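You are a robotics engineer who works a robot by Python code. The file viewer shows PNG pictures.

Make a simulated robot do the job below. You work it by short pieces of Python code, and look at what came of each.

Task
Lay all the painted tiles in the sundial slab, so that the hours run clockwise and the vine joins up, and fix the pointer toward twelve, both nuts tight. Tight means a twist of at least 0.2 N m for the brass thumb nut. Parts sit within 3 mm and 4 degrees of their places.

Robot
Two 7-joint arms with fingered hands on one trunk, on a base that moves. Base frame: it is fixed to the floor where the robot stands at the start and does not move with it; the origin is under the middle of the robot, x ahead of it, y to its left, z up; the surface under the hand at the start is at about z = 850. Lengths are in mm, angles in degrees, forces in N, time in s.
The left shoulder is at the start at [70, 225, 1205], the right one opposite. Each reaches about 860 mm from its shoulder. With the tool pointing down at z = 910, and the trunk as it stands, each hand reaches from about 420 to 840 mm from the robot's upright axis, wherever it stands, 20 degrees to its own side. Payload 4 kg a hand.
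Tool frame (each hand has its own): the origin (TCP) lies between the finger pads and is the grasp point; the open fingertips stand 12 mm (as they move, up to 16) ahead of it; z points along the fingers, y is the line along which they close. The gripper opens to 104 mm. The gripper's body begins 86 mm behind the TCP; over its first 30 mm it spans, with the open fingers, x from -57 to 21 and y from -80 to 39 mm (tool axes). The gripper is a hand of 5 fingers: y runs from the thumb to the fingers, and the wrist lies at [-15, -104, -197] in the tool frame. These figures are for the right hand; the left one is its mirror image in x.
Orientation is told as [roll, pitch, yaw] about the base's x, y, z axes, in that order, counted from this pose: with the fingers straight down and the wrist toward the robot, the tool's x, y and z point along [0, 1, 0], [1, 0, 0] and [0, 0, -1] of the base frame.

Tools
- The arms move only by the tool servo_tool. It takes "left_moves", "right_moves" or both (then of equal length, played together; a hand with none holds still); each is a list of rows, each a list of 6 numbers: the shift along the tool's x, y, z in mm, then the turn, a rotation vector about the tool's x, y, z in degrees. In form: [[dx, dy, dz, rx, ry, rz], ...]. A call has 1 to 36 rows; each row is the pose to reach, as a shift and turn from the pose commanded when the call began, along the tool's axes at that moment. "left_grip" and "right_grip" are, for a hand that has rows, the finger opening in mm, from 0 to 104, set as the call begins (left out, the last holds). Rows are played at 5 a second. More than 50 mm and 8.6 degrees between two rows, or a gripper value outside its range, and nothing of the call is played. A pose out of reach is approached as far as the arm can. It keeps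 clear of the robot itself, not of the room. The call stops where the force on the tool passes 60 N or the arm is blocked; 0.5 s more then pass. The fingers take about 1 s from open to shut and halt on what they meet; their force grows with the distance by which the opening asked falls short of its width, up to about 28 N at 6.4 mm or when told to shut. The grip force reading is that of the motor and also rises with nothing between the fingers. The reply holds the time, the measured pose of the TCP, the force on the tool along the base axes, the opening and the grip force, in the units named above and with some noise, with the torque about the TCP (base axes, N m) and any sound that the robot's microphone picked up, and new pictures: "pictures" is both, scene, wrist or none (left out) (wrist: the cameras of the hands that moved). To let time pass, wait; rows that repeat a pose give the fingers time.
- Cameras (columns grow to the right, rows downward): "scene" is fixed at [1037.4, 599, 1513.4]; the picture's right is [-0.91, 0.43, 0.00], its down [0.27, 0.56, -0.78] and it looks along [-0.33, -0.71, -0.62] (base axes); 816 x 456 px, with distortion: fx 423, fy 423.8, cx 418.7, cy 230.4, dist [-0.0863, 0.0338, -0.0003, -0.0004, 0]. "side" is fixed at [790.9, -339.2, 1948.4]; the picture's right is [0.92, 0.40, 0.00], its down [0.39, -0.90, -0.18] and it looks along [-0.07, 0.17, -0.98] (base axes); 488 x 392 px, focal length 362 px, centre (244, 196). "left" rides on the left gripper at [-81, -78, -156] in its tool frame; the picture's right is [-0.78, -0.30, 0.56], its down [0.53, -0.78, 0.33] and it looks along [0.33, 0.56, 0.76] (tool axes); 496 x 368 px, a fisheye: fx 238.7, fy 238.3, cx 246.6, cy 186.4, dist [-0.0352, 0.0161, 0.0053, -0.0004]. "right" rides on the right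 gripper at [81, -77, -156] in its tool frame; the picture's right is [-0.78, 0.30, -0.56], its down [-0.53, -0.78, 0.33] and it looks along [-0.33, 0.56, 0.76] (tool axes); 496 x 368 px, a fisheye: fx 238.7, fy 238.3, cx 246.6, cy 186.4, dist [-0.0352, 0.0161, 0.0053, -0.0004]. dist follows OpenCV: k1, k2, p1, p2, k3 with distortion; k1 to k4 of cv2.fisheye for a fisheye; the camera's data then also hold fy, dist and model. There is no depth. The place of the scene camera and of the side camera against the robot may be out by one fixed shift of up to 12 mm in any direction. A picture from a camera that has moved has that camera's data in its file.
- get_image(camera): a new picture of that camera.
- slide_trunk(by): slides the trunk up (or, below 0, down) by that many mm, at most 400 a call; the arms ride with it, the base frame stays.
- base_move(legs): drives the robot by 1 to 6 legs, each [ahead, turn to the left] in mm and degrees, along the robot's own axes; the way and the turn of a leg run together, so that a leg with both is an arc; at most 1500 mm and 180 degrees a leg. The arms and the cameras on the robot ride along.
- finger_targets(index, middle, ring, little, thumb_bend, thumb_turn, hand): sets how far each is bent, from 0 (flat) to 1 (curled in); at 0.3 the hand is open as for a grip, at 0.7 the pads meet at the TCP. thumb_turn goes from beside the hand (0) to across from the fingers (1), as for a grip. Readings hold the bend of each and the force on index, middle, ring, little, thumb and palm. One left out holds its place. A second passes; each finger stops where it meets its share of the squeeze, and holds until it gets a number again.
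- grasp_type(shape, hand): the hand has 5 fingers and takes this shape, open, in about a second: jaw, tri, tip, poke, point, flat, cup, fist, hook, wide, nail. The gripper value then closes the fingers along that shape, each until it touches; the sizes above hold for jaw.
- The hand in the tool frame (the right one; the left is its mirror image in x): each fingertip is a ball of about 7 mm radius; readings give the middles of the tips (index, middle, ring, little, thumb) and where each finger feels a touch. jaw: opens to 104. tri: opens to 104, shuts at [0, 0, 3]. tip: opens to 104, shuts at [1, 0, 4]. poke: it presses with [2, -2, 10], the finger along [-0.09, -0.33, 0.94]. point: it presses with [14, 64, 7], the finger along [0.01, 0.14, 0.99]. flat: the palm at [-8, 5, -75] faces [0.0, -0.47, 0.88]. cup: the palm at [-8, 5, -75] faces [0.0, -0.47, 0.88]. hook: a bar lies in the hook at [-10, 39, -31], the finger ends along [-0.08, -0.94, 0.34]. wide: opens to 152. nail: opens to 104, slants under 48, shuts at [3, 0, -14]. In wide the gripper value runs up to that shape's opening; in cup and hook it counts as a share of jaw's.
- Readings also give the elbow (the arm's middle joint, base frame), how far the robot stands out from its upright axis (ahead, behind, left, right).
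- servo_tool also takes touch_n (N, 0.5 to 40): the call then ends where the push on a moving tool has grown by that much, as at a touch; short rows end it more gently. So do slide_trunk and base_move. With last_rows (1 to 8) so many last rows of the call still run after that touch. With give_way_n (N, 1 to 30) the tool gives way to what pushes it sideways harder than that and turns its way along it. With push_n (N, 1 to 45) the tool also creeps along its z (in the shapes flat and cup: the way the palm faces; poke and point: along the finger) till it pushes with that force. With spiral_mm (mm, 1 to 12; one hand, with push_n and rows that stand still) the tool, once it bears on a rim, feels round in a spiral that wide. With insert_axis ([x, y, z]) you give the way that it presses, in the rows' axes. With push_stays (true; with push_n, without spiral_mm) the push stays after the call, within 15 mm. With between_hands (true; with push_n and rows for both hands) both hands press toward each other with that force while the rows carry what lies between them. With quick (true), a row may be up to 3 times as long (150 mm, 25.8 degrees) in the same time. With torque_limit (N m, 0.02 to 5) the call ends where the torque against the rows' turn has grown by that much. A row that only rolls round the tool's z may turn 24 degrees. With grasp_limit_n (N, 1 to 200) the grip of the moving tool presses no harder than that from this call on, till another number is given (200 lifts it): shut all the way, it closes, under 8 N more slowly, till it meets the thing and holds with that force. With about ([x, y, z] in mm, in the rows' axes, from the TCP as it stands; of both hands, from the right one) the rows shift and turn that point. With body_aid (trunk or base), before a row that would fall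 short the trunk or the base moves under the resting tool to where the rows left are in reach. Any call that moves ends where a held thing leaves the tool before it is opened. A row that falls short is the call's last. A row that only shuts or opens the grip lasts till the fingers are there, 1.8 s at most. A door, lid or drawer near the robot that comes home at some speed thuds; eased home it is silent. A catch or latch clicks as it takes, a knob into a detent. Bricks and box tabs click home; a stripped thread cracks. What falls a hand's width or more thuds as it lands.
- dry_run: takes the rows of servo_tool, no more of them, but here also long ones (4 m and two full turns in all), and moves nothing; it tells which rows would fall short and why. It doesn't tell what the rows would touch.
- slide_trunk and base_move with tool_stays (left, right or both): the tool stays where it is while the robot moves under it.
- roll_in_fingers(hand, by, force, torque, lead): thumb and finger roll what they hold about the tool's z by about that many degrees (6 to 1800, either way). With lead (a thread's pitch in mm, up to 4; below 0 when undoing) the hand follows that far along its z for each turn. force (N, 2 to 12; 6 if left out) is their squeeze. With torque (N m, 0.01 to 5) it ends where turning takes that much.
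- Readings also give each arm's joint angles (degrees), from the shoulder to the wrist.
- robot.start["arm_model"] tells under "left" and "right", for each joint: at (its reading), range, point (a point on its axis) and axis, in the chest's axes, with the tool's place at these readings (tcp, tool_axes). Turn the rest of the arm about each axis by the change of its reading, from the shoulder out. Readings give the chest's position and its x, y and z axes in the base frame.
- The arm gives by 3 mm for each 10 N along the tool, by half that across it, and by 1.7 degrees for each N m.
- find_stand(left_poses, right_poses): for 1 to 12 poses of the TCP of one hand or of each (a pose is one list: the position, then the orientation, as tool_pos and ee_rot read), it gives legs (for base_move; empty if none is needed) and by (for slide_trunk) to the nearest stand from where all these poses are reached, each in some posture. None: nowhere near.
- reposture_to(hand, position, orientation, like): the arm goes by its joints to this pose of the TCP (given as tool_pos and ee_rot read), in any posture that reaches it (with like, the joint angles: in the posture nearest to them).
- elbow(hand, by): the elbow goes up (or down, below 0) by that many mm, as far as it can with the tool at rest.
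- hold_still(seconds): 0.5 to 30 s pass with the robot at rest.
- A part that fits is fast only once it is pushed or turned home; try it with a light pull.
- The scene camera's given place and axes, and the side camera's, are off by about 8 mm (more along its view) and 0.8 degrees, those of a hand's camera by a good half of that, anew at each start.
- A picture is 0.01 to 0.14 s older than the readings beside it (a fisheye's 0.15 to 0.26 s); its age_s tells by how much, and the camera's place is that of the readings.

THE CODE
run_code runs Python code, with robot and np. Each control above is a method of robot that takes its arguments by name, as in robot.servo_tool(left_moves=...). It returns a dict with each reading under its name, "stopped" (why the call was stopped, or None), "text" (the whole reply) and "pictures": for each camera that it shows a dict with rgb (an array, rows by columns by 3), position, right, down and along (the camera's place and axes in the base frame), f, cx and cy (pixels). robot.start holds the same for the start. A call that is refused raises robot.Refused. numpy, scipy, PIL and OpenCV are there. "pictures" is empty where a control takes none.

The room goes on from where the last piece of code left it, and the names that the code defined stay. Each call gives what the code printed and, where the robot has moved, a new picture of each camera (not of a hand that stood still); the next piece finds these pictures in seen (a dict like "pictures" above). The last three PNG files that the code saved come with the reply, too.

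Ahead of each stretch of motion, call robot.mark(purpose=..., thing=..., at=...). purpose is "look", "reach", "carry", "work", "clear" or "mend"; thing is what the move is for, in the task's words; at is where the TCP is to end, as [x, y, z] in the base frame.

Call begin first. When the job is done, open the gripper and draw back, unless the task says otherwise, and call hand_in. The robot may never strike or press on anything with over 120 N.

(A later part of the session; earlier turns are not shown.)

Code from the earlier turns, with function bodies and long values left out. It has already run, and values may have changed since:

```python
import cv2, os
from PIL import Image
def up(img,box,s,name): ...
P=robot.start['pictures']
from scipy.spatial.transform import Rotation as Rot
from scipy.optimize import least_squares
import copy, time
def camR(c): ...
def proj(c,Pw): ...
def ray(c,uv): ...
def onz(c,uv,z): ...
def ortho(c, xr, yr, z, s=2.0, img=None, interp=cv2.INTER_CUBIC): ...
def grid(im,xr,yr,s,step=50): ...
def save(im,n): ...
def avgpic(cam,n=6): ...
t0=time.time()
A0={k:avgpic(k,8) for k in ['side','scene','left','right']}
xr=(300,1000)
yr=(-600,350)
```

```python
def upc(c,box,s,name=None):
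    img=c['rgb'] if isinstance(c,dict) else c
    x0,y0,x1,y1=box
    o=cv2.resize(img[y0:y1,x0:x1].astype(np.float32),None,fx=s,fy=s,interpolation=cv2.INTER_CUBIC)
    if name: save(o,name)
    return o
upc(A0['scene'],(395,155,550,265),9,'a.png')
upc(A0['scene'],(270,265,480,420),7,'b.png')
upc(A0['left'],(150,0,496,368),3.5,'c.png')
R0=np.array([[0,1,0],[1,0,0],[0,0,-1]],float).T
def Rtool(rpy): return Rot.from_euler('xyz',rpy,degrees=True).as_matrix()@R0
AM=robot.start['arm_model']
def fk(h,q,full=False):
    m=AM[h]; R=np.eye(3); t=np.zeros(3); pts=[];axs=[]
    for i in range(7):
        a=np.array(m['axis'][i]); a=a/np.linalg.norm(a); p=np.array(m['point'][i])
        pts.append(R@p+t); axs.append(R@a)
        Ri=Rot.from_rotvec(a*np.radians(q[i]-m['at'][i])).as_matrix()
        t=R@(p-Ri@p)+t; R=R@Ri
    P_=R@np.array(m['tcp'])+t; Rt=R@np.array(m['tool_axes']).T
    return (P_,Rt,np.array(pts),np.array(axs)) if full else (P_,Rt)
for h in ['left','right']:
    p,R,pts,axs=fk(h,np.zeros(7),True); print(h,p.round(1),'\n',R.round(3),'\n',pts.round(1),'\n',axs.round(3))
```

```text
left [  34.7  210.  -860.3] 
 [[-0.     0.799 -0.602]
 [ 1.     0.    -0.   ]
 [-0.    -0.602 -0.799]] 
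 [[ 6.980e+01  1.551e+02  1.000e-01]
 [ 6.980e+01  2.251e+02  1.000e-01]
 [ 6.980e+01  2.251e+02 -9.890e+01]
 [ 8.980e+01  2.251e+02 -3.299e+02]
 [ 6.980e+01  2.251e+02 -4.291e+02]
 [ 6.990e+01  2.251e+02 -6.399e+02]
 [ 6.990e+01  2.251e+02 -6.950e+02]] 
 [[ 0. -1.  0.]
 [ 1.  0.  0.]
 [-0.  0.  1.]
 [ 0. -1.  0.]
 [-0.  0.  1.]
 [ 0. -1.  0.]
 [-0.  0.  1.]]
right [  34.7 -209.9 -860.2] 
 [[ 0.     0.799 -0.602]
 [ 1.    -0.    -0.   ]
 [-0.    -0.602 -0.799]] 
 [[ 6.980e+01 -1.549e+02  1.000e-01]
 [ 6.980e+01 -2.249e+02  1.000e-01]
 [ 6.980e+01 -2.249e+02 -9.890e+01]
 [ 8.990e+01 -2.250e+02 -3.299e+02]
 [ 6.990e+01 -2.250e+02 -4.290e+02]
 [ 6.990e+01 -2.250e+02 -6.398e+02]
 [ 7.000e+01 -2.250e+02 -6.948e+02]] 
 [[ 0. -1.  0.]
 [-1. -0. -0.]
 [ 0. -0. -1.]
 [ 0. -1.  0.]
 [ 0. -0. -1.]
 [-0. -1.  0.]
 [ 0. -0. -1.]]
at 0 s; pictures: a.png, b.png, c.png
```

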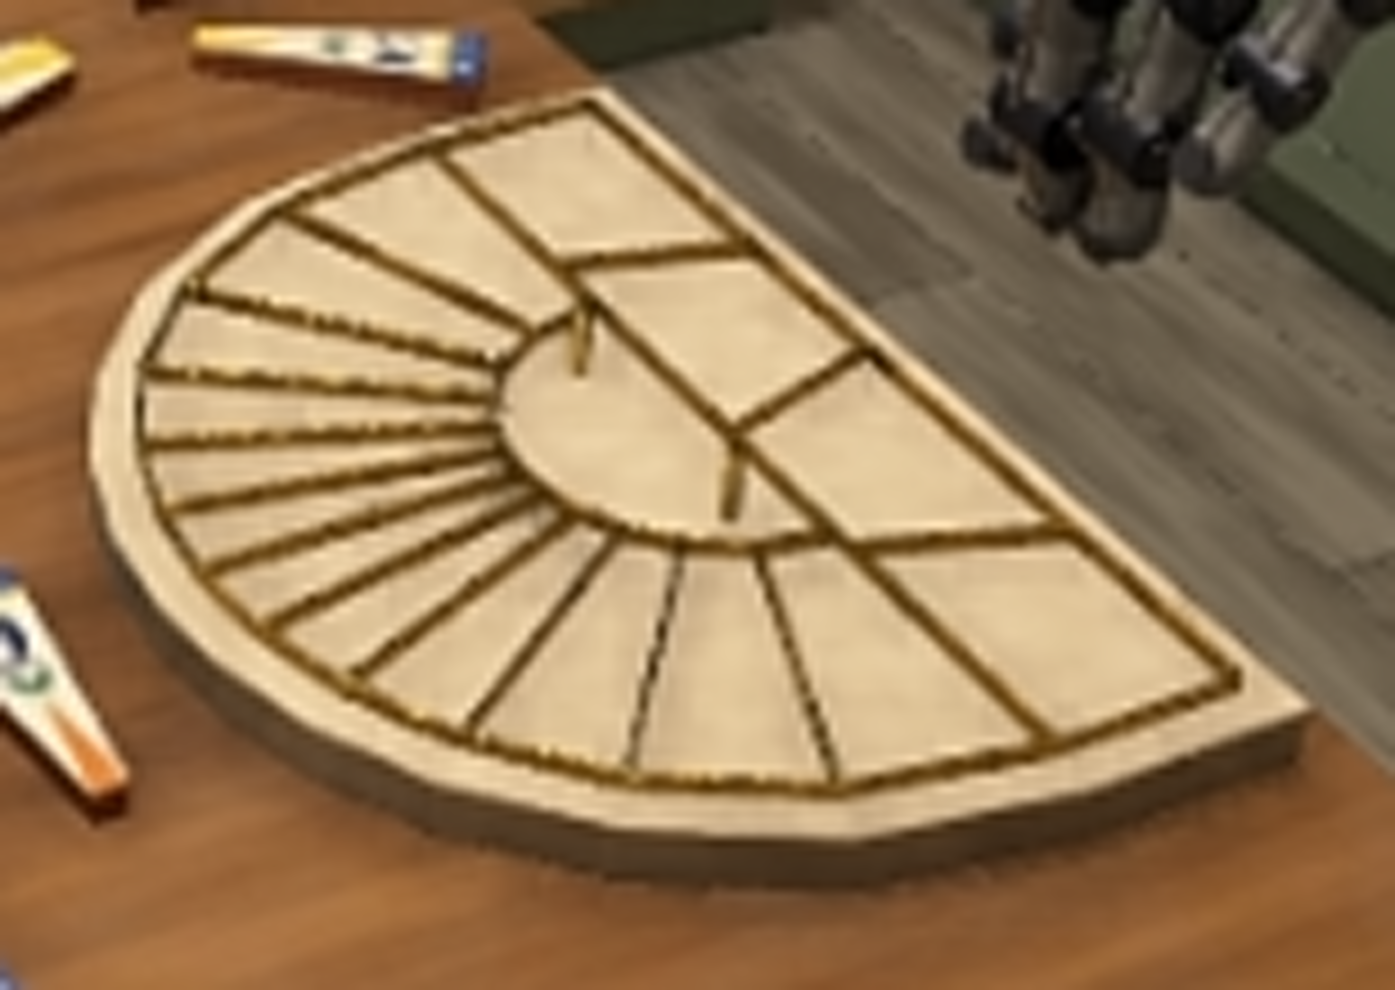

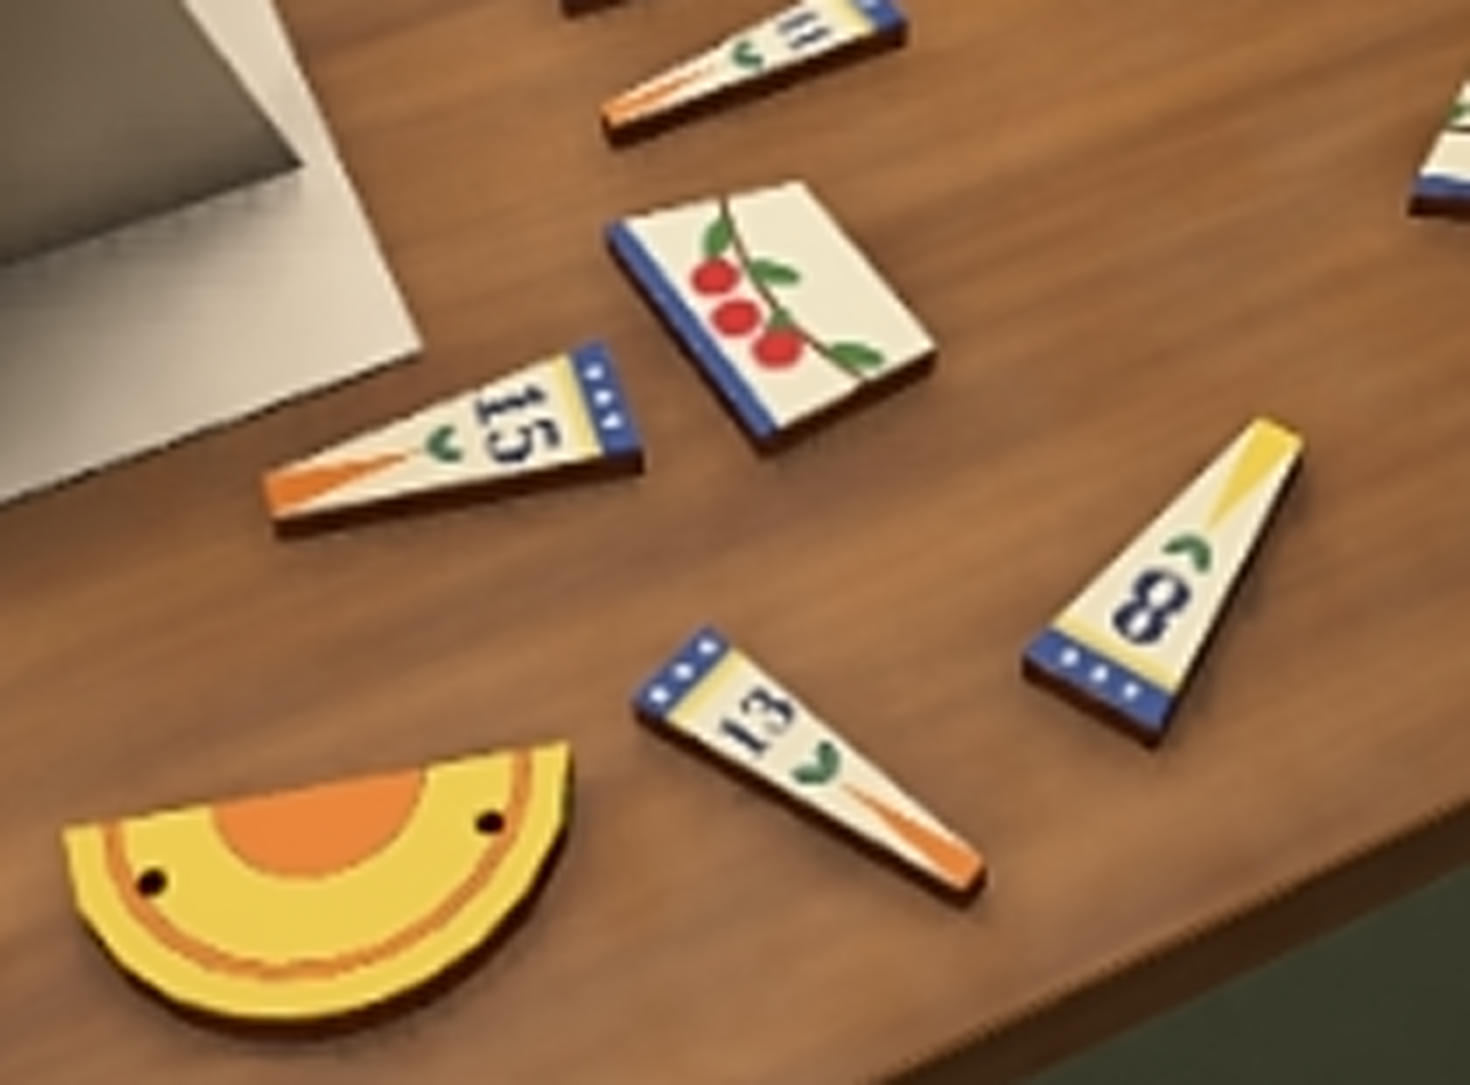

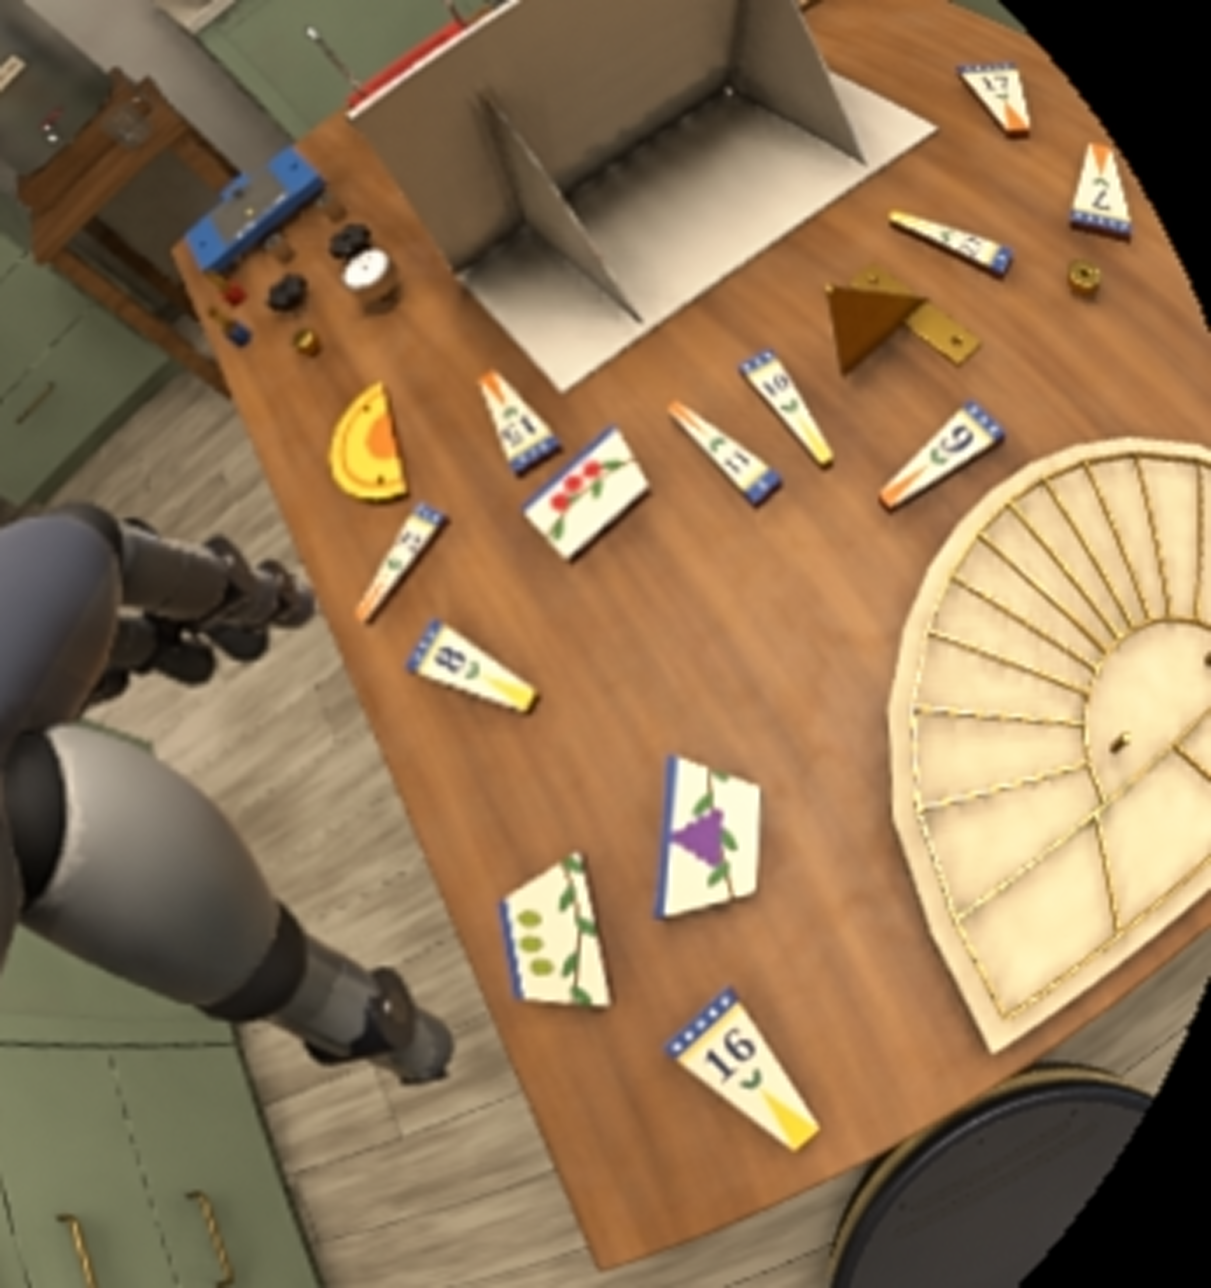

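```python
_p0,_R0z=fk('left',np.zeros(7)); SH=np.array([69.8,225.1,0.1]); W0=np.array([69.9,225.1,-639.9])
wr_tool=_R0z.T@(W0-_p0); print(wr_tool)
RNG=np.array(AM['left']['range'])
def ik_all(h,p,R,npsi=72):
    # p in chest frame; returns array of q (n,7), elbow pos
    p=np.array(p,float)
    if h=='right':
        M=np.diag([1,-1,1.]); p=M@p; R=M@R@np.diag([-1,1,1.])
    w=p+R@wr_tool-SH; d=np.linalg.norm(w)
    a=np.array([20,0,-330.]); b=np.array([-20,0,-310.])
    la,lb=np.linalg.norm(a),np.linalg.norm(b)
    cs=(d*d-la*la-lb*lb)/(2*la*lb)
    if abs(cs)>1: return np.zeros((0,7)),np.zeros((0,3))
    q4=np.arccos(cs)+np.arctan2(20,330)+np.arctan2(20,310)
    R4=Rot.from_rotvec([0,-q4,0]).as_matrix(); w0=a+R4@b
    u0=w0/np.linalg.norm(w0); u=w/d
    ax=np.cross(u0,u); Ra=Rot.from_rotvec(ax/np.linalg.norm(ax)*np.arccos(np.clip(u0@u,-1,1))).as_matrix()
    ps=np.linspace(-np.pi,np.pi,npsi,endpoint=False)
    Rs=Rot.from_rotvec(ps[:,None]*u).as_matrix()@Ra
    e=Rot.from_matrix(Rs).as_euler('YXZ',degrees=True)
    Rw=np.transpose(Rs@R4,(0,2,1))@(R@_R0z.T)
    f=Rot.from_matrix(Rw).as_euler('ZYZ',degrees=True)
    wrap=lambda x:(x+180)%360-180
    out=[];el=[]
    E=Rs@a+SH
    if h=='right': E=E*[1,-1,1]
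    for s1 in (0,1):
        s=np.stack([-e[:,0],e[:,1],e[:,2]],1) if s1==0 else np.stack([wrap(-e[:,0]+180),wrap(180-e[:,1]),wrap(e[:,2]+180)],1)
        for s2 in (0,1):
            ww=np.stack([f[:,0],-f[:,1],f[:,2]],1) if s2==0 else np.stack([wrap(f[:,0]+180),f[:,1],wrap(f[:,2]+180)],1)
            out.append(np.concatenate([s,np.full((npsi,1),np.degrees(q4)),ww],1)); el.append(E)
    return np.concatenate(out),np.concatenate(el)
def margin(Q): return np.minimum(Q-RNG[:,0],RNG[:,1]-Q).min(-1)
for h in ['left','right']:
    Q,E=ik_all(h,AM[h]['tcp'],np.array(AM[h]['tool_axes']).T,360)
    i=np.argmin(np.abs(Q-AM[h]['at']).sum(1)); print(Q[i].round(1),AM[h]['at'],E[i])
def feas(h,p,yaw,base=(0,0,0),tr=0,branch=-1,rp=(0,0)):
    Rb=Rot.from_euler('z',base[2],degrees=True).as_matrix()
    pc=Rb.T@(np.array(p,float)-[base[0],base[1],1205+tr])
    Q,E=ik_all(h,pc,Rb.T@Rtool([rp[0],rp[1],yaw]))
    if len(Q)==0: return -99,None
    m=margin(Q); sg=1 if h=='left' else -1
    m[E[:,1]*sg<150]=-50
    if branch: m[Q[:,5]*branch<0]=-60
    i=np.argmax(m); return m[i],Q[i]
yaws=np.arange(-180,180,15)
print('      ',' '.join('%4d'%y for y in yaws))
for tr in (0,120):
  for bx in (0,130):
    print('base',bx,'trunk',tr)
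    for nm,p in [('c11',(650,-160)),('c6',(555,-55)),('c17',(565,-280)),('v1',(490,-45)),('v4',(495,-290)),('t11',(845,-45)),('t12',(875,-300)),('t14',(520,-420)),('t15',(965,60)),('t16',(500,125))]:
        for h in ['left','right']:
            print('%4s'%nm,h[0],' '.join('%4d'%m if m>0 else '   .' for m in [feas(h,(*p,875),y,(bx,0,0),tr)[0] for y in yaws]))
```

```text
.    .    .    .    .    .    .    .    .    .    .    .    .    .    .
 t16 l   23   27   32   37   43   50   49   43   36   31   27   25   25   27   28   26   21   14    6    2    .    5   13   20
 t16 r    .    .    .    .    .    .    .    .    .    .    .   17   22   26   30   33   34   34   32   28   23   17    .    .
base 130 trunk 0
 c11 l    .    .    .    .   13   20   24   27   27   26   23   20   15    .    .    .    .    .    .    .    .    .    .    .
 c11 r   20   16    9    0    0    4   10   18   25   27   30   29   28   29   31   36   41   48   55   46   39   33   28   24
  c6 l   21   27   32   37   41   45   41   35   31   28   27   28   28   23   17   15    8    .    .    .    .    .   12   16
  c6 r   29   27   24   18   11    3    .    1    9   17   23   20   17   16   16   19   22   27   33   39   45   46   39   35
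 c17 l    .    .    .    .    .    .    .    .    .    .    .    .    .    .    .    .    .    .    .    .    .    .    .    .
 c17 r   23   19   12    4    .    .    9   15   18   14   12   11   12   15   19   24   30   36   41   45   40   34   29   25
  v1 l   27   33   38   42   39   33   27   22   19   16   16   18   21   19   14    8    0    .    .    1   11   15   18   22
  v1 r   34   31   28   26   21   14    6    .    .    8   15   12    8    6    6    8   11   15   21   26   32   37   41   39
  v4 l    .    .    .    .    .    .    .    .    .    .    .    .    .    .    .    .    .    .    .    .    .    .    .    .
  v4 r   25   23   19   12    4    .    2    9    5    2    0    0    1    4    8   13   18   24   28   33   36   36   31   27
 t11 l    .    .    .    .    .    .    .    .    .   21   23   22   18    .    .    .    .    .    .    .    .    .    .    .
 t11 r    .    .    .    .    .    .    .    .    .   15   24   29   34   36   37   36   30    .    .    .    .    .    .    .
 t12 l    .    .    .    .    .    .    .    .    .    .    .    .    .    .    .    .    .    .    .    .    .    .    .    .
 t12 r    .    .    .    .    .    .    .    .   31   43   49   51   50   44   32    .    .    .    .    .    .    .    .    .
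 t14 l    .    .    .    .    .    .    .    .    .    .    .    .    .    .    .    .    .    .    .    .    .    .    .    .
 t14 r   15    9    6    .    5   13   18   17   14   12   12   14   18   23   28   34   40   45   42   37   31   27   23   20
 t15 l    .    .    .    .    .    .    .    .    .    .    .    .    .    .    .    .    .    .    .    .    .    .    .    .
 t15 r    .    .    .    .    .    .    .    .    .    .    .    .    .    .    .    .    .    .    .    .    .    .    .    .
 t16 l   32   35   39   35   31   26   21   15   11    6    3    2    2    4    8   10    3    .    2   11   18   24   26   29
 t16 r   13    .    .    .    .    .    .    .    .    .    .    6   16   22   29   29   30   34   37   36   32   28   24   18
base 0 trunk 120
 c11 l    .    .    .    .    .    .    .    .    .    .    .    .    .    .    .    .    .    .    .    .    .    .    .    .
 c11 r    .    .    .    .    .    .    .   26   33   39   44   49   52   54   55   53   47   32    .    .    .    .    .    .
  c6 l    .    .    .    .   14   25   31   35   37   37   36   33   29   24   19   13    .    .    .    .    .    .    .    .
  c6 r    .    .    .    .    .   13   17   21   25   30   35   41   47   50   53   54   53   51   47   41   35   24    .    .
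 c17 l    .    .    .    .    .    .    .    .    .    .    .    .    .    .    .    .    .    .    .    .    .    .    .    .
 c17 r    .    .   11   10   15   20   26   31   35   40   49   50   51   54   58   65   65   56   47   39   26    .    .    .
  v1 l    .    .   18   26   32   37   41   43   44   44   41   38   34   28   23   18   13    .    .    .    .    .    .    .
  v1 r   22   18    9    0    .    3    9   15   21   25   29   34   42   41   42   45   49   55   54   50   45   39   33   27
  v4 l    .    .    .    .    .    .    .    .    .    .    .    .    .    .    .    .    .    .    .    .    .    .    .    .
  v4 r   15    6    .    0    6   12   18   24   30   36   37   36   37   40   44   50   56   61   52   46   40   36   31   23
 t11 l    .    .    .    .    .    .    .    .    .    .    .    .    .    .    .    .    .    .    .    .    .    .    .    .
 t11 r    .    .    .    .    .    .    .    .    .    .    .    .    .    .    .    .    .    .    .    .    .    .    .    .
 t12 l    .    .    .    .    .    .    .    .    .    .    .    .    .    .    .    .    .    .    .    .    .    .    .    .
 t12 r    .    .    .    .    .    .    .    .    .    .    .    .    .    .    .    .    .    .    .    .    .    .    .    .
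 t14 l    .    .    .    .    .    .    .    .    .    .    .    .    .    .    .    .    .    .    .    .    .    .    .    .
 t14 r   18   22   16   15   20   26   32   38   43   49   48   49   52   57   64   65   55   47   40   30   16    .    .    .
 t15 l    .    .    .    .    .    .    .    .    .    .    .    .    .    .    .    .    .    .    .    .    .    .    .    .
 t15 r    .    .    .    .    .    .    .    .    .    .    .    .    .    .    .    .    .    .    .    .    .    .    .    .
 t16 l   24   29   36   41   47   55   62   55   49   44   41   39   38   39   31   28   24   17   10    4    .    .    7   16
 t16 r    .    .    .    .    .    .    .    .    .    .    .   15   20   24   28   30   31   30   27   23   16    .    .    .
base 130 trunk 120
 c11 l    .    .    .    .    .    .   18   22   23   23   20   17    .    .    .    .    .    .    .    .    .    .    .    .
 c11 r   19   10    1    .    2    9   14   21   27   31   35   42   41   42   44   49   54   61   60   52   44   38   32   27
  c6 l   16   21   27   32   37   41   44   46   44   41   40   38   30   24   19   15   10    .    .    .    .    .    .    .
  c6 r   33   28   23   15    7    .    0    6   13   19   24   28   31   30   30   32   36   41   46   52   53   48   43   36
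 c17 l    .    .    .    .    .    .    .    .    .    .    .    .    .    .    .    .    .    .    .    .    .    .    .    .
 c17 r   24   17    8    1    .    6   11   19   26   28   26   26   27   29   33   38   43   49   54   51   45   41   36   32
  v1 l   25   29   34   39   43   46   40   36   32   31   30   32   26   20   16   12    5    .    .    .    5   13   16   20
  v1 r   36   32   28   25   19   11    4    .    6   14   20   26   23   22   22   23   26   30   34   39   45   50   46   39
  v4 l    .    .    .    .    .    .    .    .    .    .    .    .    .    .    .    .    .    .    .    .    .    .    .    .
  v4 r   31   24   17   11    6    5   11   18   21   18   16   16   17   20   23   28   32   37   42   46   49   44   39   35
 t11 l    .    .    .    .    .    .    .    .    .    .    .    .    .    .    .    .    .    .    .    .    .    .    .    .
 t11 r    .    .    .    .    .    .    .    .    .    .    .   20   25   28   27    .    .    .    .    .    .    .    .    .
 t12 l    .    .    .    .    .    .    .    .    .    .    .    .    .    .    .    .    .    .    .    .    .    .    .    .
 t12 r    .    .    .    .    .    .    .    .    .    .   25   29   26    .    .    .    .    .    .    .    .    .    .    .
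 t14 l    .    .    .    .    .    .    .    .    .    .    .    .    .    .    .    .    .    .    .    .    .    .    .    .
 t14 r   14   11    9    9   11   16   22   30   28   27   27   29   32   36   41   47   53   53   47   42   39   35   27   20
 t15 l    .    .    .    .    .    .    .    .    .    .    .    .    .    .    .    .    .    .    .    .    .    .    .    .
 t15 r    .    .    .    .    .    .    .    .    .    .    .    .    .    .    .    .    .    .    .    .    .    .    .    .
 t16 l   35   39   45   48   44   39   34   30   25   22   19   18   18   20   23   20   14    5    4    9   15   23   28   31
 t16 r    .    .    .    .    .    .    .    .    .    .    .   14   20   26   30   34   36   36   36   33   30   25   20   14
at 0 s; pictures: none, as the robot has not moved
```

```python
print(os.cpu_count())
r=robot.get_image(camera='left'); print(r.keys()); print(r['text'])
xr=(400,1120); yr=(-580,320)
for k in ['left','right','side']:
    save(grid(np.clip(ortho(A0[k],xr,yr,858,1.6),0,255),xr,yr,1.6),k+'.png')
```

```text
2
dict_keys(['stopped', 'text', 'taken', 'pictures'])
taken
at 0 s; pictures: left.png, right.png, side.png
```

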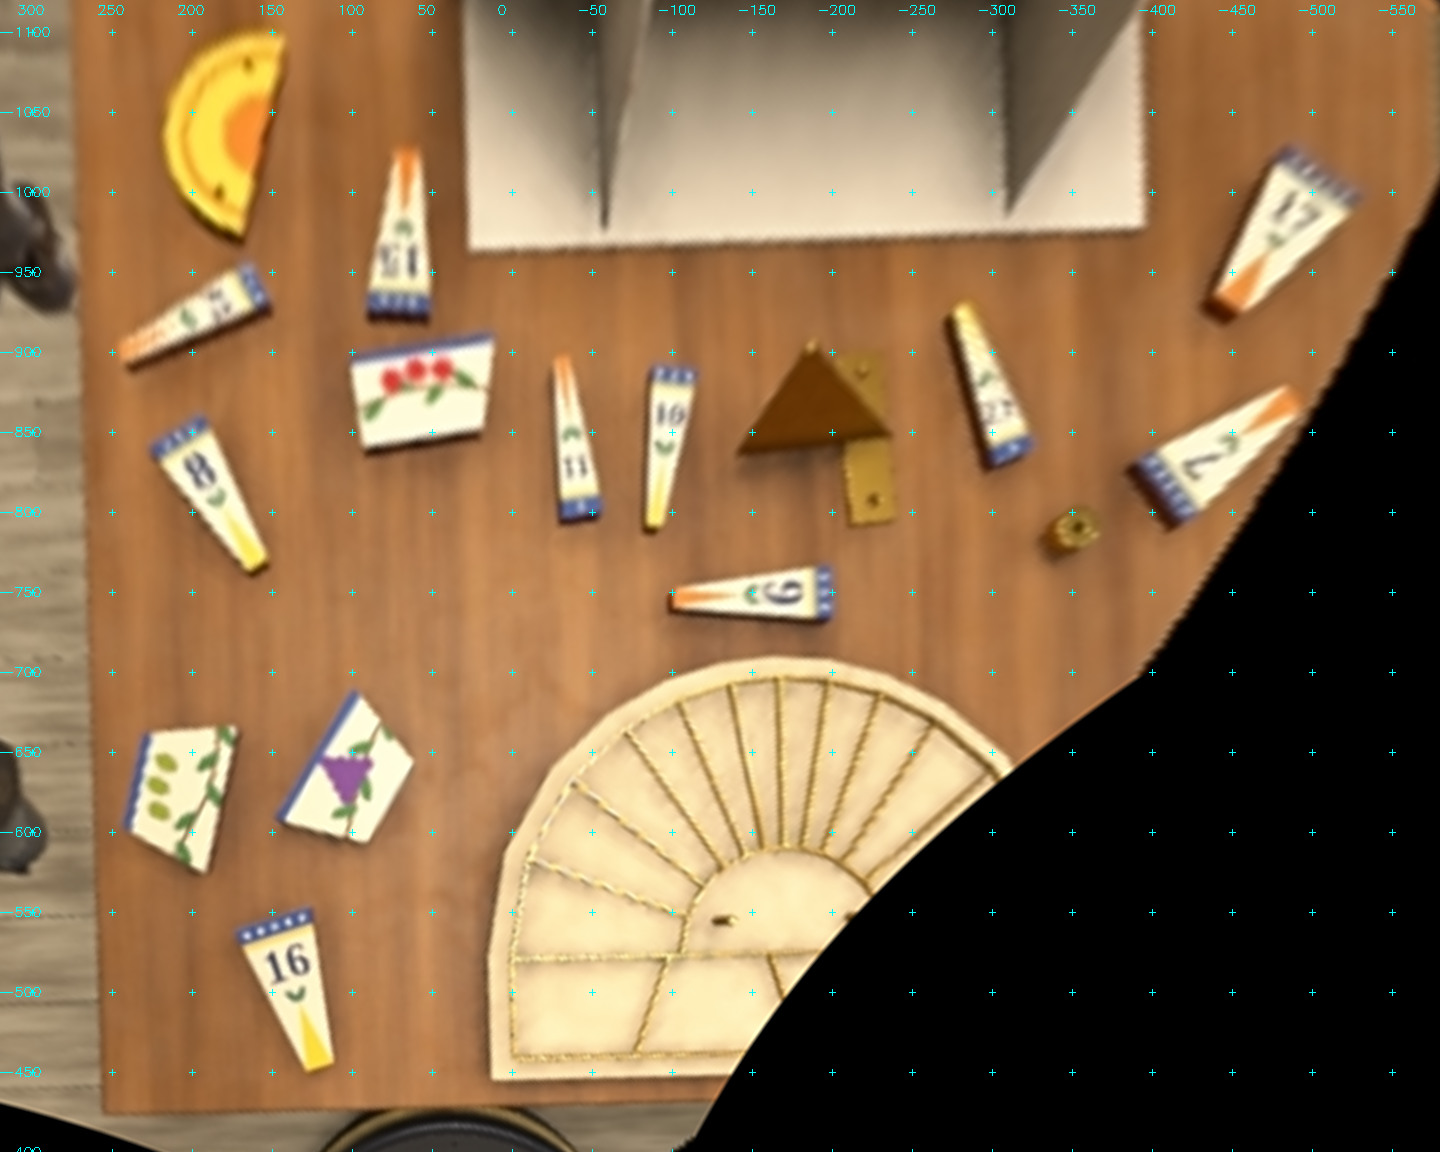

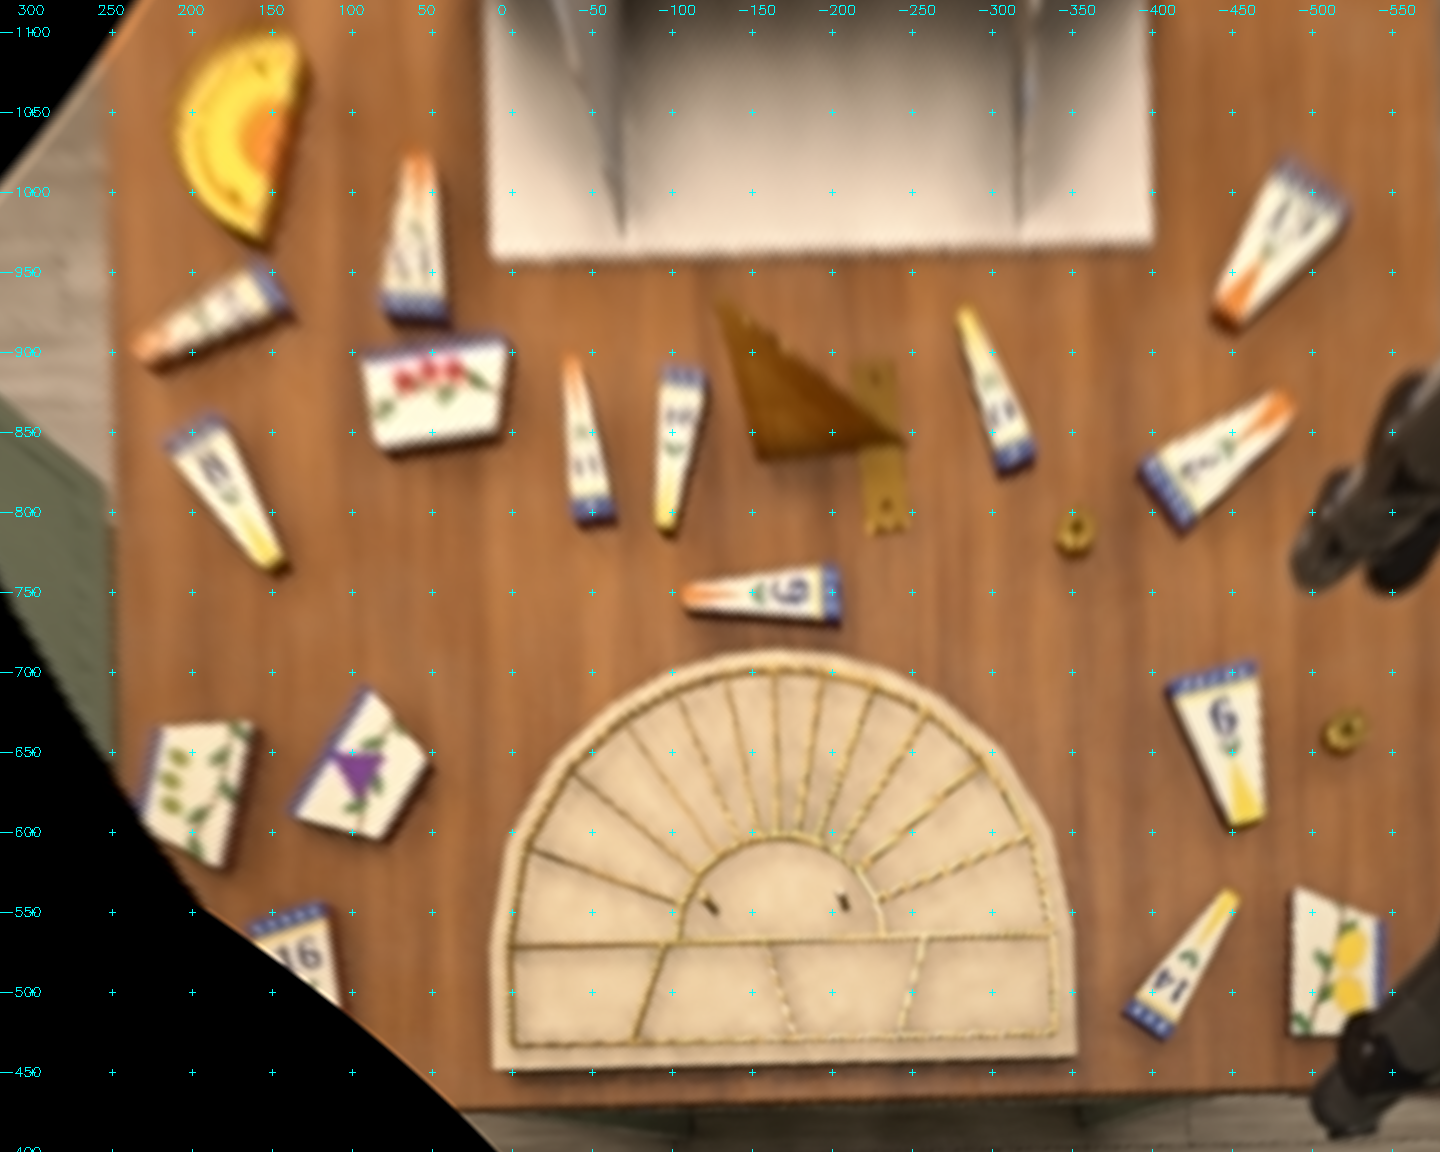

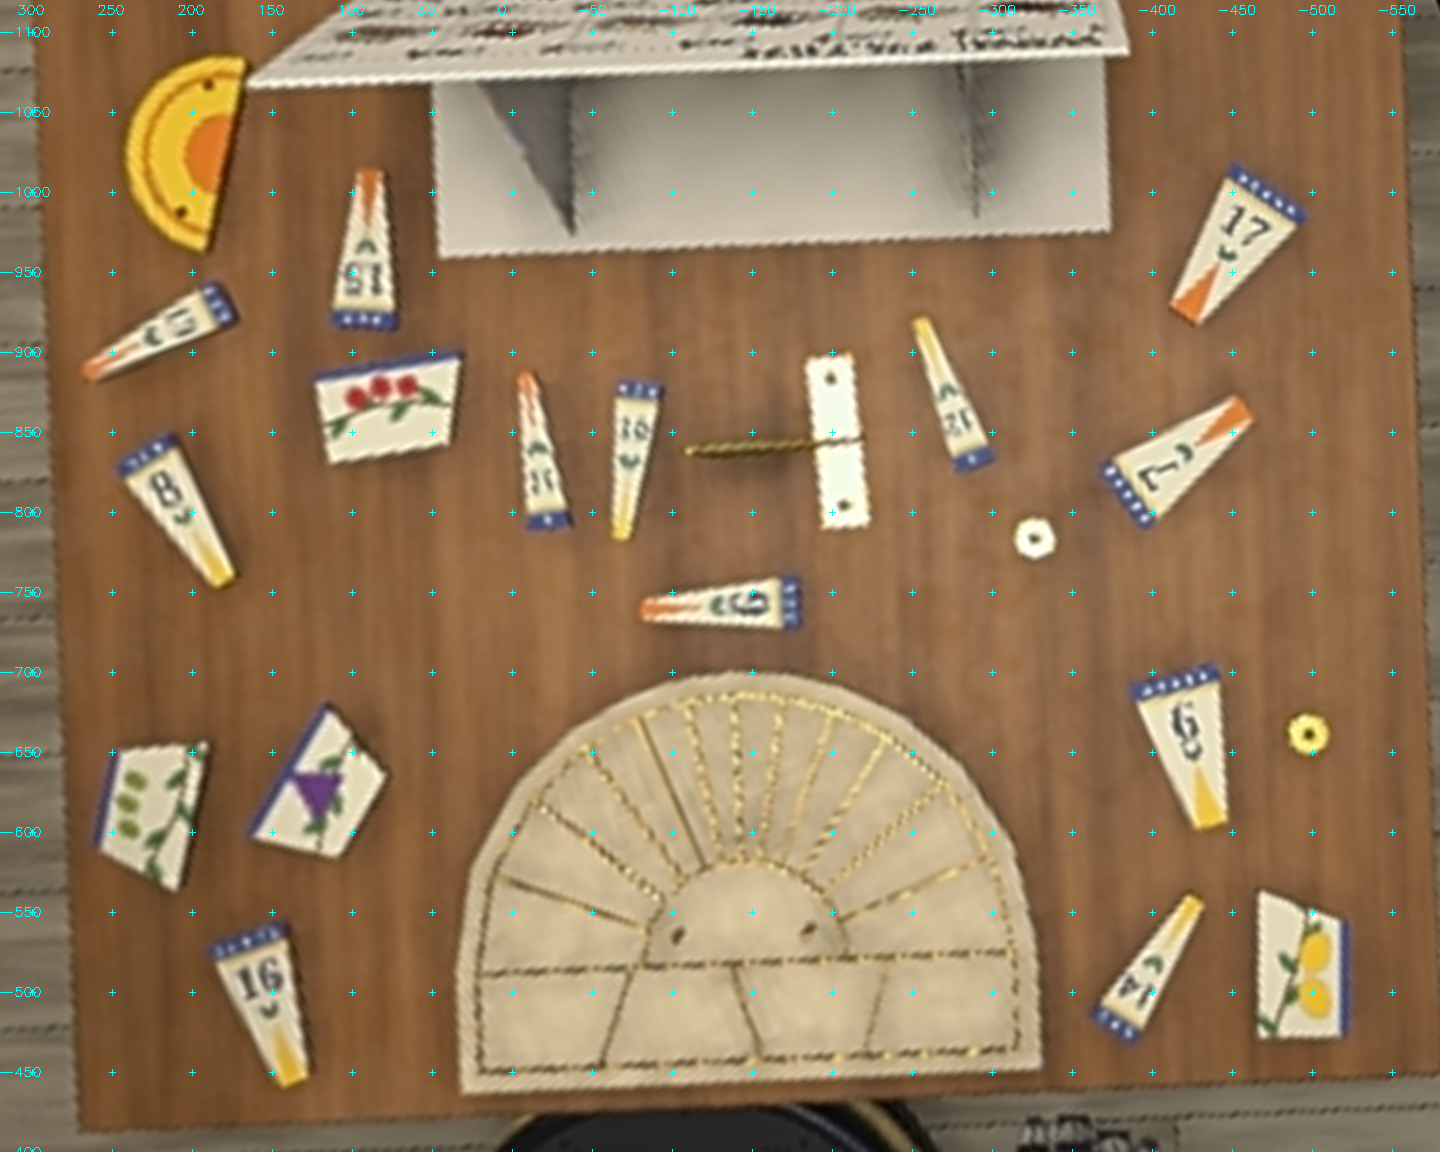

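```python
src=r'''
from scipy.ndimage import map_coordinates, gaussian_filter1d, gaussian_filter
def inset(poly,g):
    poly=np.asarray(poly,float); n=len(poly)
    A=np.sum(poly[:,0]*np.roll(poly[:,1],-1)-poly[:,1]*np.roll(poly[:,0],-1))
    d=np.roll(poly,-1,0)-poly; d/=np.linalg.norm(d,axis=1,keepdims=True)
    nn=np.stack([-d[:,1],d[:,0]],1)*np.sign(A); n0=np.roll(nn,1,0)
    return poly+g*(nn+n0)/(1+np.sum(nn*n0,1))[:,None]
def rot2(a):
    a=np.radians(a); return np.array([[np.cos(a),-np.sin(a)],[np.sin(a),np.cos(a)]])
HOURS=[str(h) for h in range(6,18)]; VINES=['lemon','grape','olive','cherry']; TILES=HOURS+VINES+['sun']
def cells(X):
    H=np.radians(15*(12-np.arange(6,19))); th=np.arctan2(X['sl']*np.sin(H),np.cos(H))
    e=np.stack([np.cos(th),np.sin(th)],1); I=e*X['ri']; O=e*X['ro']; C={}
    for i,h in enumerate(HOURS): C[h]=(np.array([I[i],I[i+1],O[i+1],O[i]]),np.degrees(th[i]+th[i+1])/2)
    top=[X['ro'],X['t1'],X['t2'],X['t3'],-X['ro']]; bot=[X['ro'],X['b1'],X['b2'],X['b3'],-X['ro']]
    for i,v in enumerate(VINES): C[v]=(np.array([[0,top[i]],[-X['dp'],bot[i]],[-X['dp'],bot[i+1]],[0,top[i+1]]]),0.)
    C['sun']=(I[::-1].copy(),0.)
    return C
def shapes(X):
    S={}
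    for k,(p,a) in cells(X).items():
        q=inset(p,X['g']); o=q.mean(0) if k!='sun' else np.array([X['ri']/2,0])
        S[k]=((q-o)@rot2(a),o,a)
    return S
def target(X,k):
    q,o,a=shapes(X)[k]; p=rot2(X['sa'])@o+[X['sx'],X['sy']]; return np.array([p[0],p[1],a+X['sa']])
def geom(X,insts):
    V={}; S=shapes(X); C=cells(X); Rs=rot2(X['sa'])
    for k in insts:
        if k.startswith('cell:'):
            p=C[k[5:]][0]@Rs.T+[X['sx'],X['sy']]; V[k]=np.c_[p,np.full(len(p),X['zw'])]
        else:
            nm,st=k.split('@'); p=S[nm][0]@rot2(X[k+'a']).T+[X[k+'x'],X[k+'y']]
            V[k]=np.c_[p,np.full(len(p),X['zt'] if st=='0' else X['zp'])]
    return V
def corr(X,v,own=True):
    # corrected camera; corrections are in the camera's own axes
    c=dict(v); k=v['cam']; R=camR(v)
    d=np.array([X[k+str(i)] for i in range(6)])
    if own and 'id' in v and ('v%d_0'%v['id']) in X: d=d+np.array([X['v%d_%d'%(v['id'],i)] for i in range(6)])
    c['position']=v['position']+d[:3]@R
    R2=(R.T@Rot.from_rotvec(np.radians(d[3:])).as_matrix()).T
    c['right'],c['down'],c['along']=R2
    return c
def handmask(v):
    im=cv2.GaussianBlur(v['rgb'].astype(np.float32),(0,0),0.8); mx=im.max(2); mn=im.min(2)
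    m=((im[...,0]-im[...,2]<0.33*im[...,0]+4)&(im[...,2]-im[...,0]<0.33*im[...,2])&(mx<170))|(mx<30)
    m=cv2.morphologyEx(m.astype(np.uint8),cv2.MORPH_OPEN,np.ones((5,5),np.uint8))
    return cv2.dilate(m,np.ones((7,7),np.uint8))>0
def samp(img,uv):
    u=uv.astype(np.float32); sh=u.shape[:-1]; u=u.reshape(sh[0],-1,2)
    return cv2.remap(img,u[...,0],u[...,1],cv2.INTER_CUBIC,borderMode=cv2.BORDER_REPLICATE).reshape(sh+img.shape[2:])
def measure_poly(c,V,kind,win,edges=None,step=3.0,mask=None):
    # returns rows: ia, ib, t, u, v, nx, ny, w
    img=c['rgb'].astype(np.float32); H,W=img.shape[:2]; n=len(V); rows=[]
    uvV=proj(c,V); q=(V-c['position'])@camR(c).T
    if (q[:,2]/np.linalg.norm(q,axis=1)<0.3).any(): return np.zeros((0,8))
    ar=np.sum(uvV[:,0]*np.roll(uvV[:,1],-1)-uvV[:,1]*np.roll(uvV[:,0],-1))
    for i in (range(n) if edges is None else edges):
        j=(i+1)%n; L=np.linalg.norm(uvV[j]-uvV[i]); mg=1.5 if kind=='tile' else 3.0
        if L<2.5 or (kind!='tile' and L<7): continue
        m=max(1,int((L-2*mg)/step)); ts=(mg+(np.arange(m)+0.5)*(L-2*mg)/m)/L
        for t in ts: rows.append((i,j,t,min(1.,max(L-2*mg,0.3)/m/3)))
    if not rows: return np.zeros((0,8))
    rows=np.array(rows); ia=rows[:,0].astype(int); ib=rows[:,1].astype(int); t=rows[:,2:3]
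    Pw=V[ia]*(1-t)+V[ib]*t; uv=proj(c,Pw); d=proj(c,Pw+(V[ib]-V[ia])*0.01)-uv; d/=np.linalg.norm(d,axis=1,keepdims=True)
    nr=np.stack([d[:,1],-d[:,0]],1)*np.sign(ar)
    ss=np.arange(-win-2,win+2.01,0.25); al=np.array([-1.,0,1.])
    G=uv[:,None,None,:]+ss[None,:,None,None]*nr[:,None,None,:]+al[None,None,:,None]*(d*rows[:,3:4])[:,None,None,:]
    pr=samp(img,G).mean(2)
    if kind=='tile':
        g=gaussian_filter1d(pr,2.0,axis=1,order=1)*4
        # brightness must fall outward in at least the dominant channel
        sc=np.sqrt((np.minimum(g,0)**2*[0.7,0.7,1.6]).sum(-1)); thr=12
    else:
        b=pr[...,2]; sc=gaussian_filter1d(b,3.5,axis=1,order=2)*16; thr=4
    sc2=np.where(np.abs(ss)<=win+0.26,sc,-1e9); k=np.argmax(sc2,1); r=np.arange(len(k))
    a,b_,c_=sc[r,k-1],sc[r,k],sc[r,k+1]; off=ss[k]+0.25*np.clip(0.5*(a-c_)/np.minimum(a-2*b_+c_,-1e-6),-1,1)
    ok=(b_>=a)&(b_>=c_)&(b_>thr)&(uv[:,0]>4)&(uv[:,0]<W-5)&(uv[:,1]>4)&(uv[:,1]<H-5)
    if mask is not None: ok&=~mask[np.clip(uv[:,1].round().astype(int),0,H-1),np.clip(uv[:,0].round().astype(int),0,W-1)]
    o=uv+off[:,None]*nr; w=np.clip(b_/(3*thr),0.3,1)
    return np.c_[ia,ib,t,o,nr,w][ok]
def wall_edges(k,free):
    # walls of cell k whose both sides are free of tiles; each wall only once
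    if k in HOURS:
        i=HOURS.index(k); e=[2]
        if 'sun' in free: e.append(0)
        if i<11 and HOURS[i+1] in free: e.append(1)
        return e
    if k in VINES:
        i=VINES.index(k); e=[1]
        if i==0: e.append(0)
        if i==3 or VINES[i+1] in free: e.append(2)
        if all(f in free for f in [['6'],['6','sun'],['sun','17'],['17']][i]): e.append(3)
        return e
    return []
def measure_view(X,v,win):
    c=corr(X,v); V=geom(X,v['insts']); free=[k[5:] for k in v['insts'] if k.startswith('cell:')]
    if 'mask' not in v: v['mask']=handmask(v)
    v['obs']={}
    for k in v['insts']:
        if k.startswith('cell:'):
            e=wall_edges(k[5:],free)
            o=measure_poly(c,V[k],'wall',win,e,mask=v['mask']) if e else []
        else: o=measure_poly(c,V[k],'tile',win,mask=v['mask'])
        if len(o): v['obs'][k]=o
def solve(X,views,free,prior,it=3,cs=0.35,verbose=False):
    idx={k:i for i,k in enumerate(free)}; n=len(free)
    insts=sorted({k for v in views for k in v['obs']})
    glob=[k for k in free if k in GLOB]
    for _ in range(it):
        V=geom(X,insts); dV={k:[] for k in insts}
        for p in glob:
            Y=dict(X); Y[p]+=1e-4; V2=geom(Y,insts)
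            for k in insts: dV[k].append((idx[p],(V2[k]-V[k])/1e-4))
        for k in insts:
            if k+'x' in idx:
                o=np.array([X[k+'x'],X[k+'y'],0]); e=np.ones((len(V[k]),1))
                dV[k]+=[(idx[k+'x'],e*[1,0,0]),(idx[k+'y'],e*[0,1,0]),(idx[k+'a'],np.cross([0,0,np.pi/180],V[k]-o))]
        Hs=np.zeros((n,n)); g=np.zeros(n)
        for v in views:
            if not v['obs']: v['rms']=(0,0); continue
            c=corr(X,v); R=camR(c); ks=list(v['obs']); O=np.concatenate([v['obs'][k] for k in ks])
            Pw=np.concatenate([V[k][o[:,0].astype(int)]*(1-o[:,2:3])+V[k][o[:,1].astype(int)]*o[:,2:3] for k,o in v['obs'].items()])
            ist=np.concatenate([np.full(len(v['obs'][k]),0. if k.startswith('cell:') else 1.) for k in ks])
            uv=proj(c,Pw); nr=O[:,5:7]; bk=v['cam']+'b'
            r=((uv-O[:,3:5])*nr).sum(1)+X[bk]*ist
            JP=np.stack([((proj(c,Pw+e*0.01)-uv)*nr).sum(1)/0.01 for e in np.eye(3)],1)
            J=np.zeros((len(r),n)); s=0
            for k in ks:
                o=v['obs'][k]; m=len(o); ia=o[:,0].astype(int); ib=o[:,1].astype(int)
                for i,d in dV[k]: J[s:s+m,i]=((d[ia]*(1-o[:,2:3])+d[ib]*o[:,2:3])*JP[s:s+m]).sum(1)
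                s+=m
            Jc=np.c_[-JP@R.T,(np.cross(JP,Pw-c['position'])@R.T)*np.pi/180]
            for i in range(6):
                for nm in (v['cam']+str(i),'v%d_%d'%(v['id'],i)):
                    if nm in idx: J[:,idx[nm]]=Jc[:,i]
            if bk in idx: J[:,idx[bk]]=ist
            w=O[:,7]/(1+(r/cs)**2)/0.6**2
            u=np.flatnonzero(np.abs(J).sum(0)>0); Ju=J[:,u]
            Hs[np.ix_(u,u)]+=Ju.T@(Ju*w[:,None]); g[u]+=Ju.T@(w*r); v['rms']=(len(r),round(float(1.48*np.median(np.abs(r))),2))
        for k,i in idx.items():
            m,s=prior(k,X); Hs[i,i]+=1/s**2; g[i]+=(X[k]-m)/s**2
        d=-np.linalg.solve(Hs,g)
        for k,i in idx.items(): X[k]+=d[i]
    return dict(zip(free,np.sqrt(np.diag(np.linalg.inv(Hs)))))
GLOB=['sx','sy','sa','zw','zt','zp','sl','ri','ro','dp','t1','t2','t3','b1','b2','b3','g']
def overlay(X,v,box=None,s=3,extra=None,pts=True):
    c=corr(X,v); H,W=v['rgb'].shape[:2]; box=box or (0,0,W,H)
    im=np.clip(upc(v,box,s),0,255).astype(np.uint8).copy()
    f=lambda uv:(((uv-box[:2])+0.5)*s*16-8).astype(np.int32)
    polys=list(geom(X,v['insts']).items())+[('x',e) for e in (extra or [])]
    for k,V in polys:
        t=np.linspace(0,1,6)[:-1,None,None]; Pw=(V*(1-t)+np.roll(V,-1,0)*t).transpose(1,0,2).reshape(-1,3)
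        cv2.polylines(im,[f(proj(c,Pw))],True,(0,255,0) if k!='x' else (255,0,255),1,cv2.LINE_AA,4)
    if pts:
        for o in v.get('obs',{}).values():
            for p in f(o[:,3:5]): cv2.circle(im,tuple(map(int,p)),16,(255,0,0),-1,cv2.LINE_AA,4)
    return im
'''
open('vis.py','w').write(src); exec(src)
# hand-picked tile ends in the left / right top views (picture px at 1.6 px/mm)
def o2w(px): return np.array([1120-px[1]/1.6,320-px[0]/1.6])
ends={'16':((320,1066),(274,919)),'8':((258,567),(177,429)),'13':((124,355),(261,285)),'15':((406,148),(398,317)),'11':((562,357),(581,518)),'10':((655,527),(675,367)),'9':((672,599),(831,592)),'12':((961,307),(1011,455)),'7':((1292,395),(1158,490)),'17':((1226,308),(1322,172)),
      '6':((1249,820),(1212,671)),'14':((1231,893),(1146,1022))}
X=dict(sx=522.,sy=-169.,sa=1.7,zw=870.,zt=858.,zp=876.,sl=0.66,ri=63.,ro=164.,dp=60.,t1=70.,t2=7.,t3=-86.,b1=89.,b2=-8.,b3=-72.,g=2.)
for k,(a,b) in ends.items():
    a,b=o2w(a),o2w(b); m=(a+b)/2; X[k+'@0x'],X[k+'@0y']=m; X[k+'@0a']=np.degrees(np.arctan2(*(b-a)[::-1]))
for k,px,a in [('olive',(179,791),-100.5),('grape',(353,778),-120.5),('cherry',(422,392),-171),('lemon',(1336,968),91),('sun',(215,131),78)]:
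    X[k+'@0x'],X[k+'@0y']=o2w(px); X[k+'@0a']=a
for cam in A0:
    for i in range(6): X[cam+str(i)]=0.
    X[cam+'b']=0.
STATE={k:k+'@0' for k in TILES}
VIEWS=[]
def insts_now(): return [s for s in STATE.values() if s]+['cell:'+k for k in TILES if not (STATE[k] and not STATE[k].endswith('@0'))]
def addview(c,cam):
    v={k:c[k] for k in c if k!='all'}; v['cam']=cam; v['id']=len(VIEWS); v['insts']=insts_now(); VIEWS.append(v)
    if cam in('left','right'):
        for i in range(6): X['v%d_%d'%(v['id'],i)]=0.
    return v
for cam in ['left','right','side','scene']: addview(A0[cam],cam)
# coarse start for the cameras from a few points (table / easel corners, tile corners) picked in the top views
pk={'left':{'e1':(469,250),'e2':(1146,226),'c':(102,1114),'s1':(491,1080),'g':(413,761),'t17':(1226,308),'t8':(258,567)},
    'right':{'e1':(491,260),'e2':(1154,242),'s1':(493,1070),'s2':(1077,1055),'g':(430,762),'t17':(1229,315),'t8':(272,563),'t14':(1231,893)},
    'side':{'e1':(441,258),'e2':(1111,230),'c':(78,1132),'s1':(463,1093),'s2':(1042,1068),'g':(388,774),'t17':(1185,315),'t8':(227,582),'t14':(1194,900)}}
ob={cam:{k:proj(A0[cam],np.r_[o2w(p),858]) for k,p in d.items()} for cam,d in pk.items()}
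ob['scene']={k:np.array(p,float) for k,p in {'e1':(270+422/7,265+350/7),'c':(250+1492/4,120+750/4),'s1':(395+1310/9,155+708/9),'s2':(395+603/9,155+87/9),'g':(250+1035/4,120+620/4),'t17':(250+197/4,120+268/4),'t8':(270+1282/7,265+428/7),'t14':(250+666/4,120+157/4)}.items()}
for k in ob['scene']: ob['scene'][k]-=0.5
names=sorted({k for d in ob.values() for k in d}); cams=['left','right','side','scene']
P0={k:onz(A0['right' if k in ob['right'] else 'left'],ob['right' if k in ob['right'] else 'left'][k],858)[0] for k in names}
def res(x):
    Y=dict(X); r=[]
    for i,cam in enumerate(cams):
        for j in range(6): Y[cam+str(j)]=x[i*6+j]
        s=[3,3,3,.3,.3,.3] if i<2 else [9,9,9,.6,.6,.6]; r+=list(x[i*6:i*6+6]/s)
    Pp=x[24:].reshape(-1,3)
    for i,cam in enumerate(cams):
        c=corr(Y,VIEWS[i])
        for k,uv in ob[cam].items(): r+=list((proj(c,Pp[names.index(k)])-uv)/0.6)
    return np.array(r)
s=least_squares(res,np.r_[np.zeros(24),np.concatenate([P0[k] for k in names])],loss='soft_l1')
print(s.x[:24].reshape(4,6).round(2)); print(dict(zip(names,s.x[24:].reshape(-1,3).round(1)))); print(np.abs(s.fun[24:]).max())
for i,cam in enumerate(cams):
    for j in range(6): X[cam+str(j)]=s.x[i*6+j]
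save(overlay(X,VIEWS[0],(200,0,496,368),3.5),'a.png'); save(overlay(X,VIEWS[2],(100,40,420,360),4),'b.png'); save(overlay(X,VIEWS[3],(250,120,630,430),4),'c.png')
```

```text
[[ 1.08 -0.86  0.79 -0.12 -0.06 -0.04]
 [-1.8  -0.59 -4.18  0.31 -0.03 -0.21]
 [-2.8   9.44 -6.85 -0.53  0.08  0.6 ]
 [-8.52  5.01  7.5  -0.48  0.09 -0.09]]
{'c': array([420.3, 261.3, 843.5]), 'e1': array([971.1,  26.7, 848.8]), 'e2': array([ 982.5, -397.7,  852.5]), 'g': array([644.6,  61.5, 854.1]), 's1': array([447.6,  12.8, 865. ]), 's2': array([ 459.1, -348.3,  866.2]), 't14': array([ 562.2, -445.3,  859.6]), 't17': array([ 926.5, -442.8,  859.7]), 't8': array([766.8, 158.9, 856.8])}
46.35164489050245
at 0 s; pictures: a.png, b.png, c.png
```

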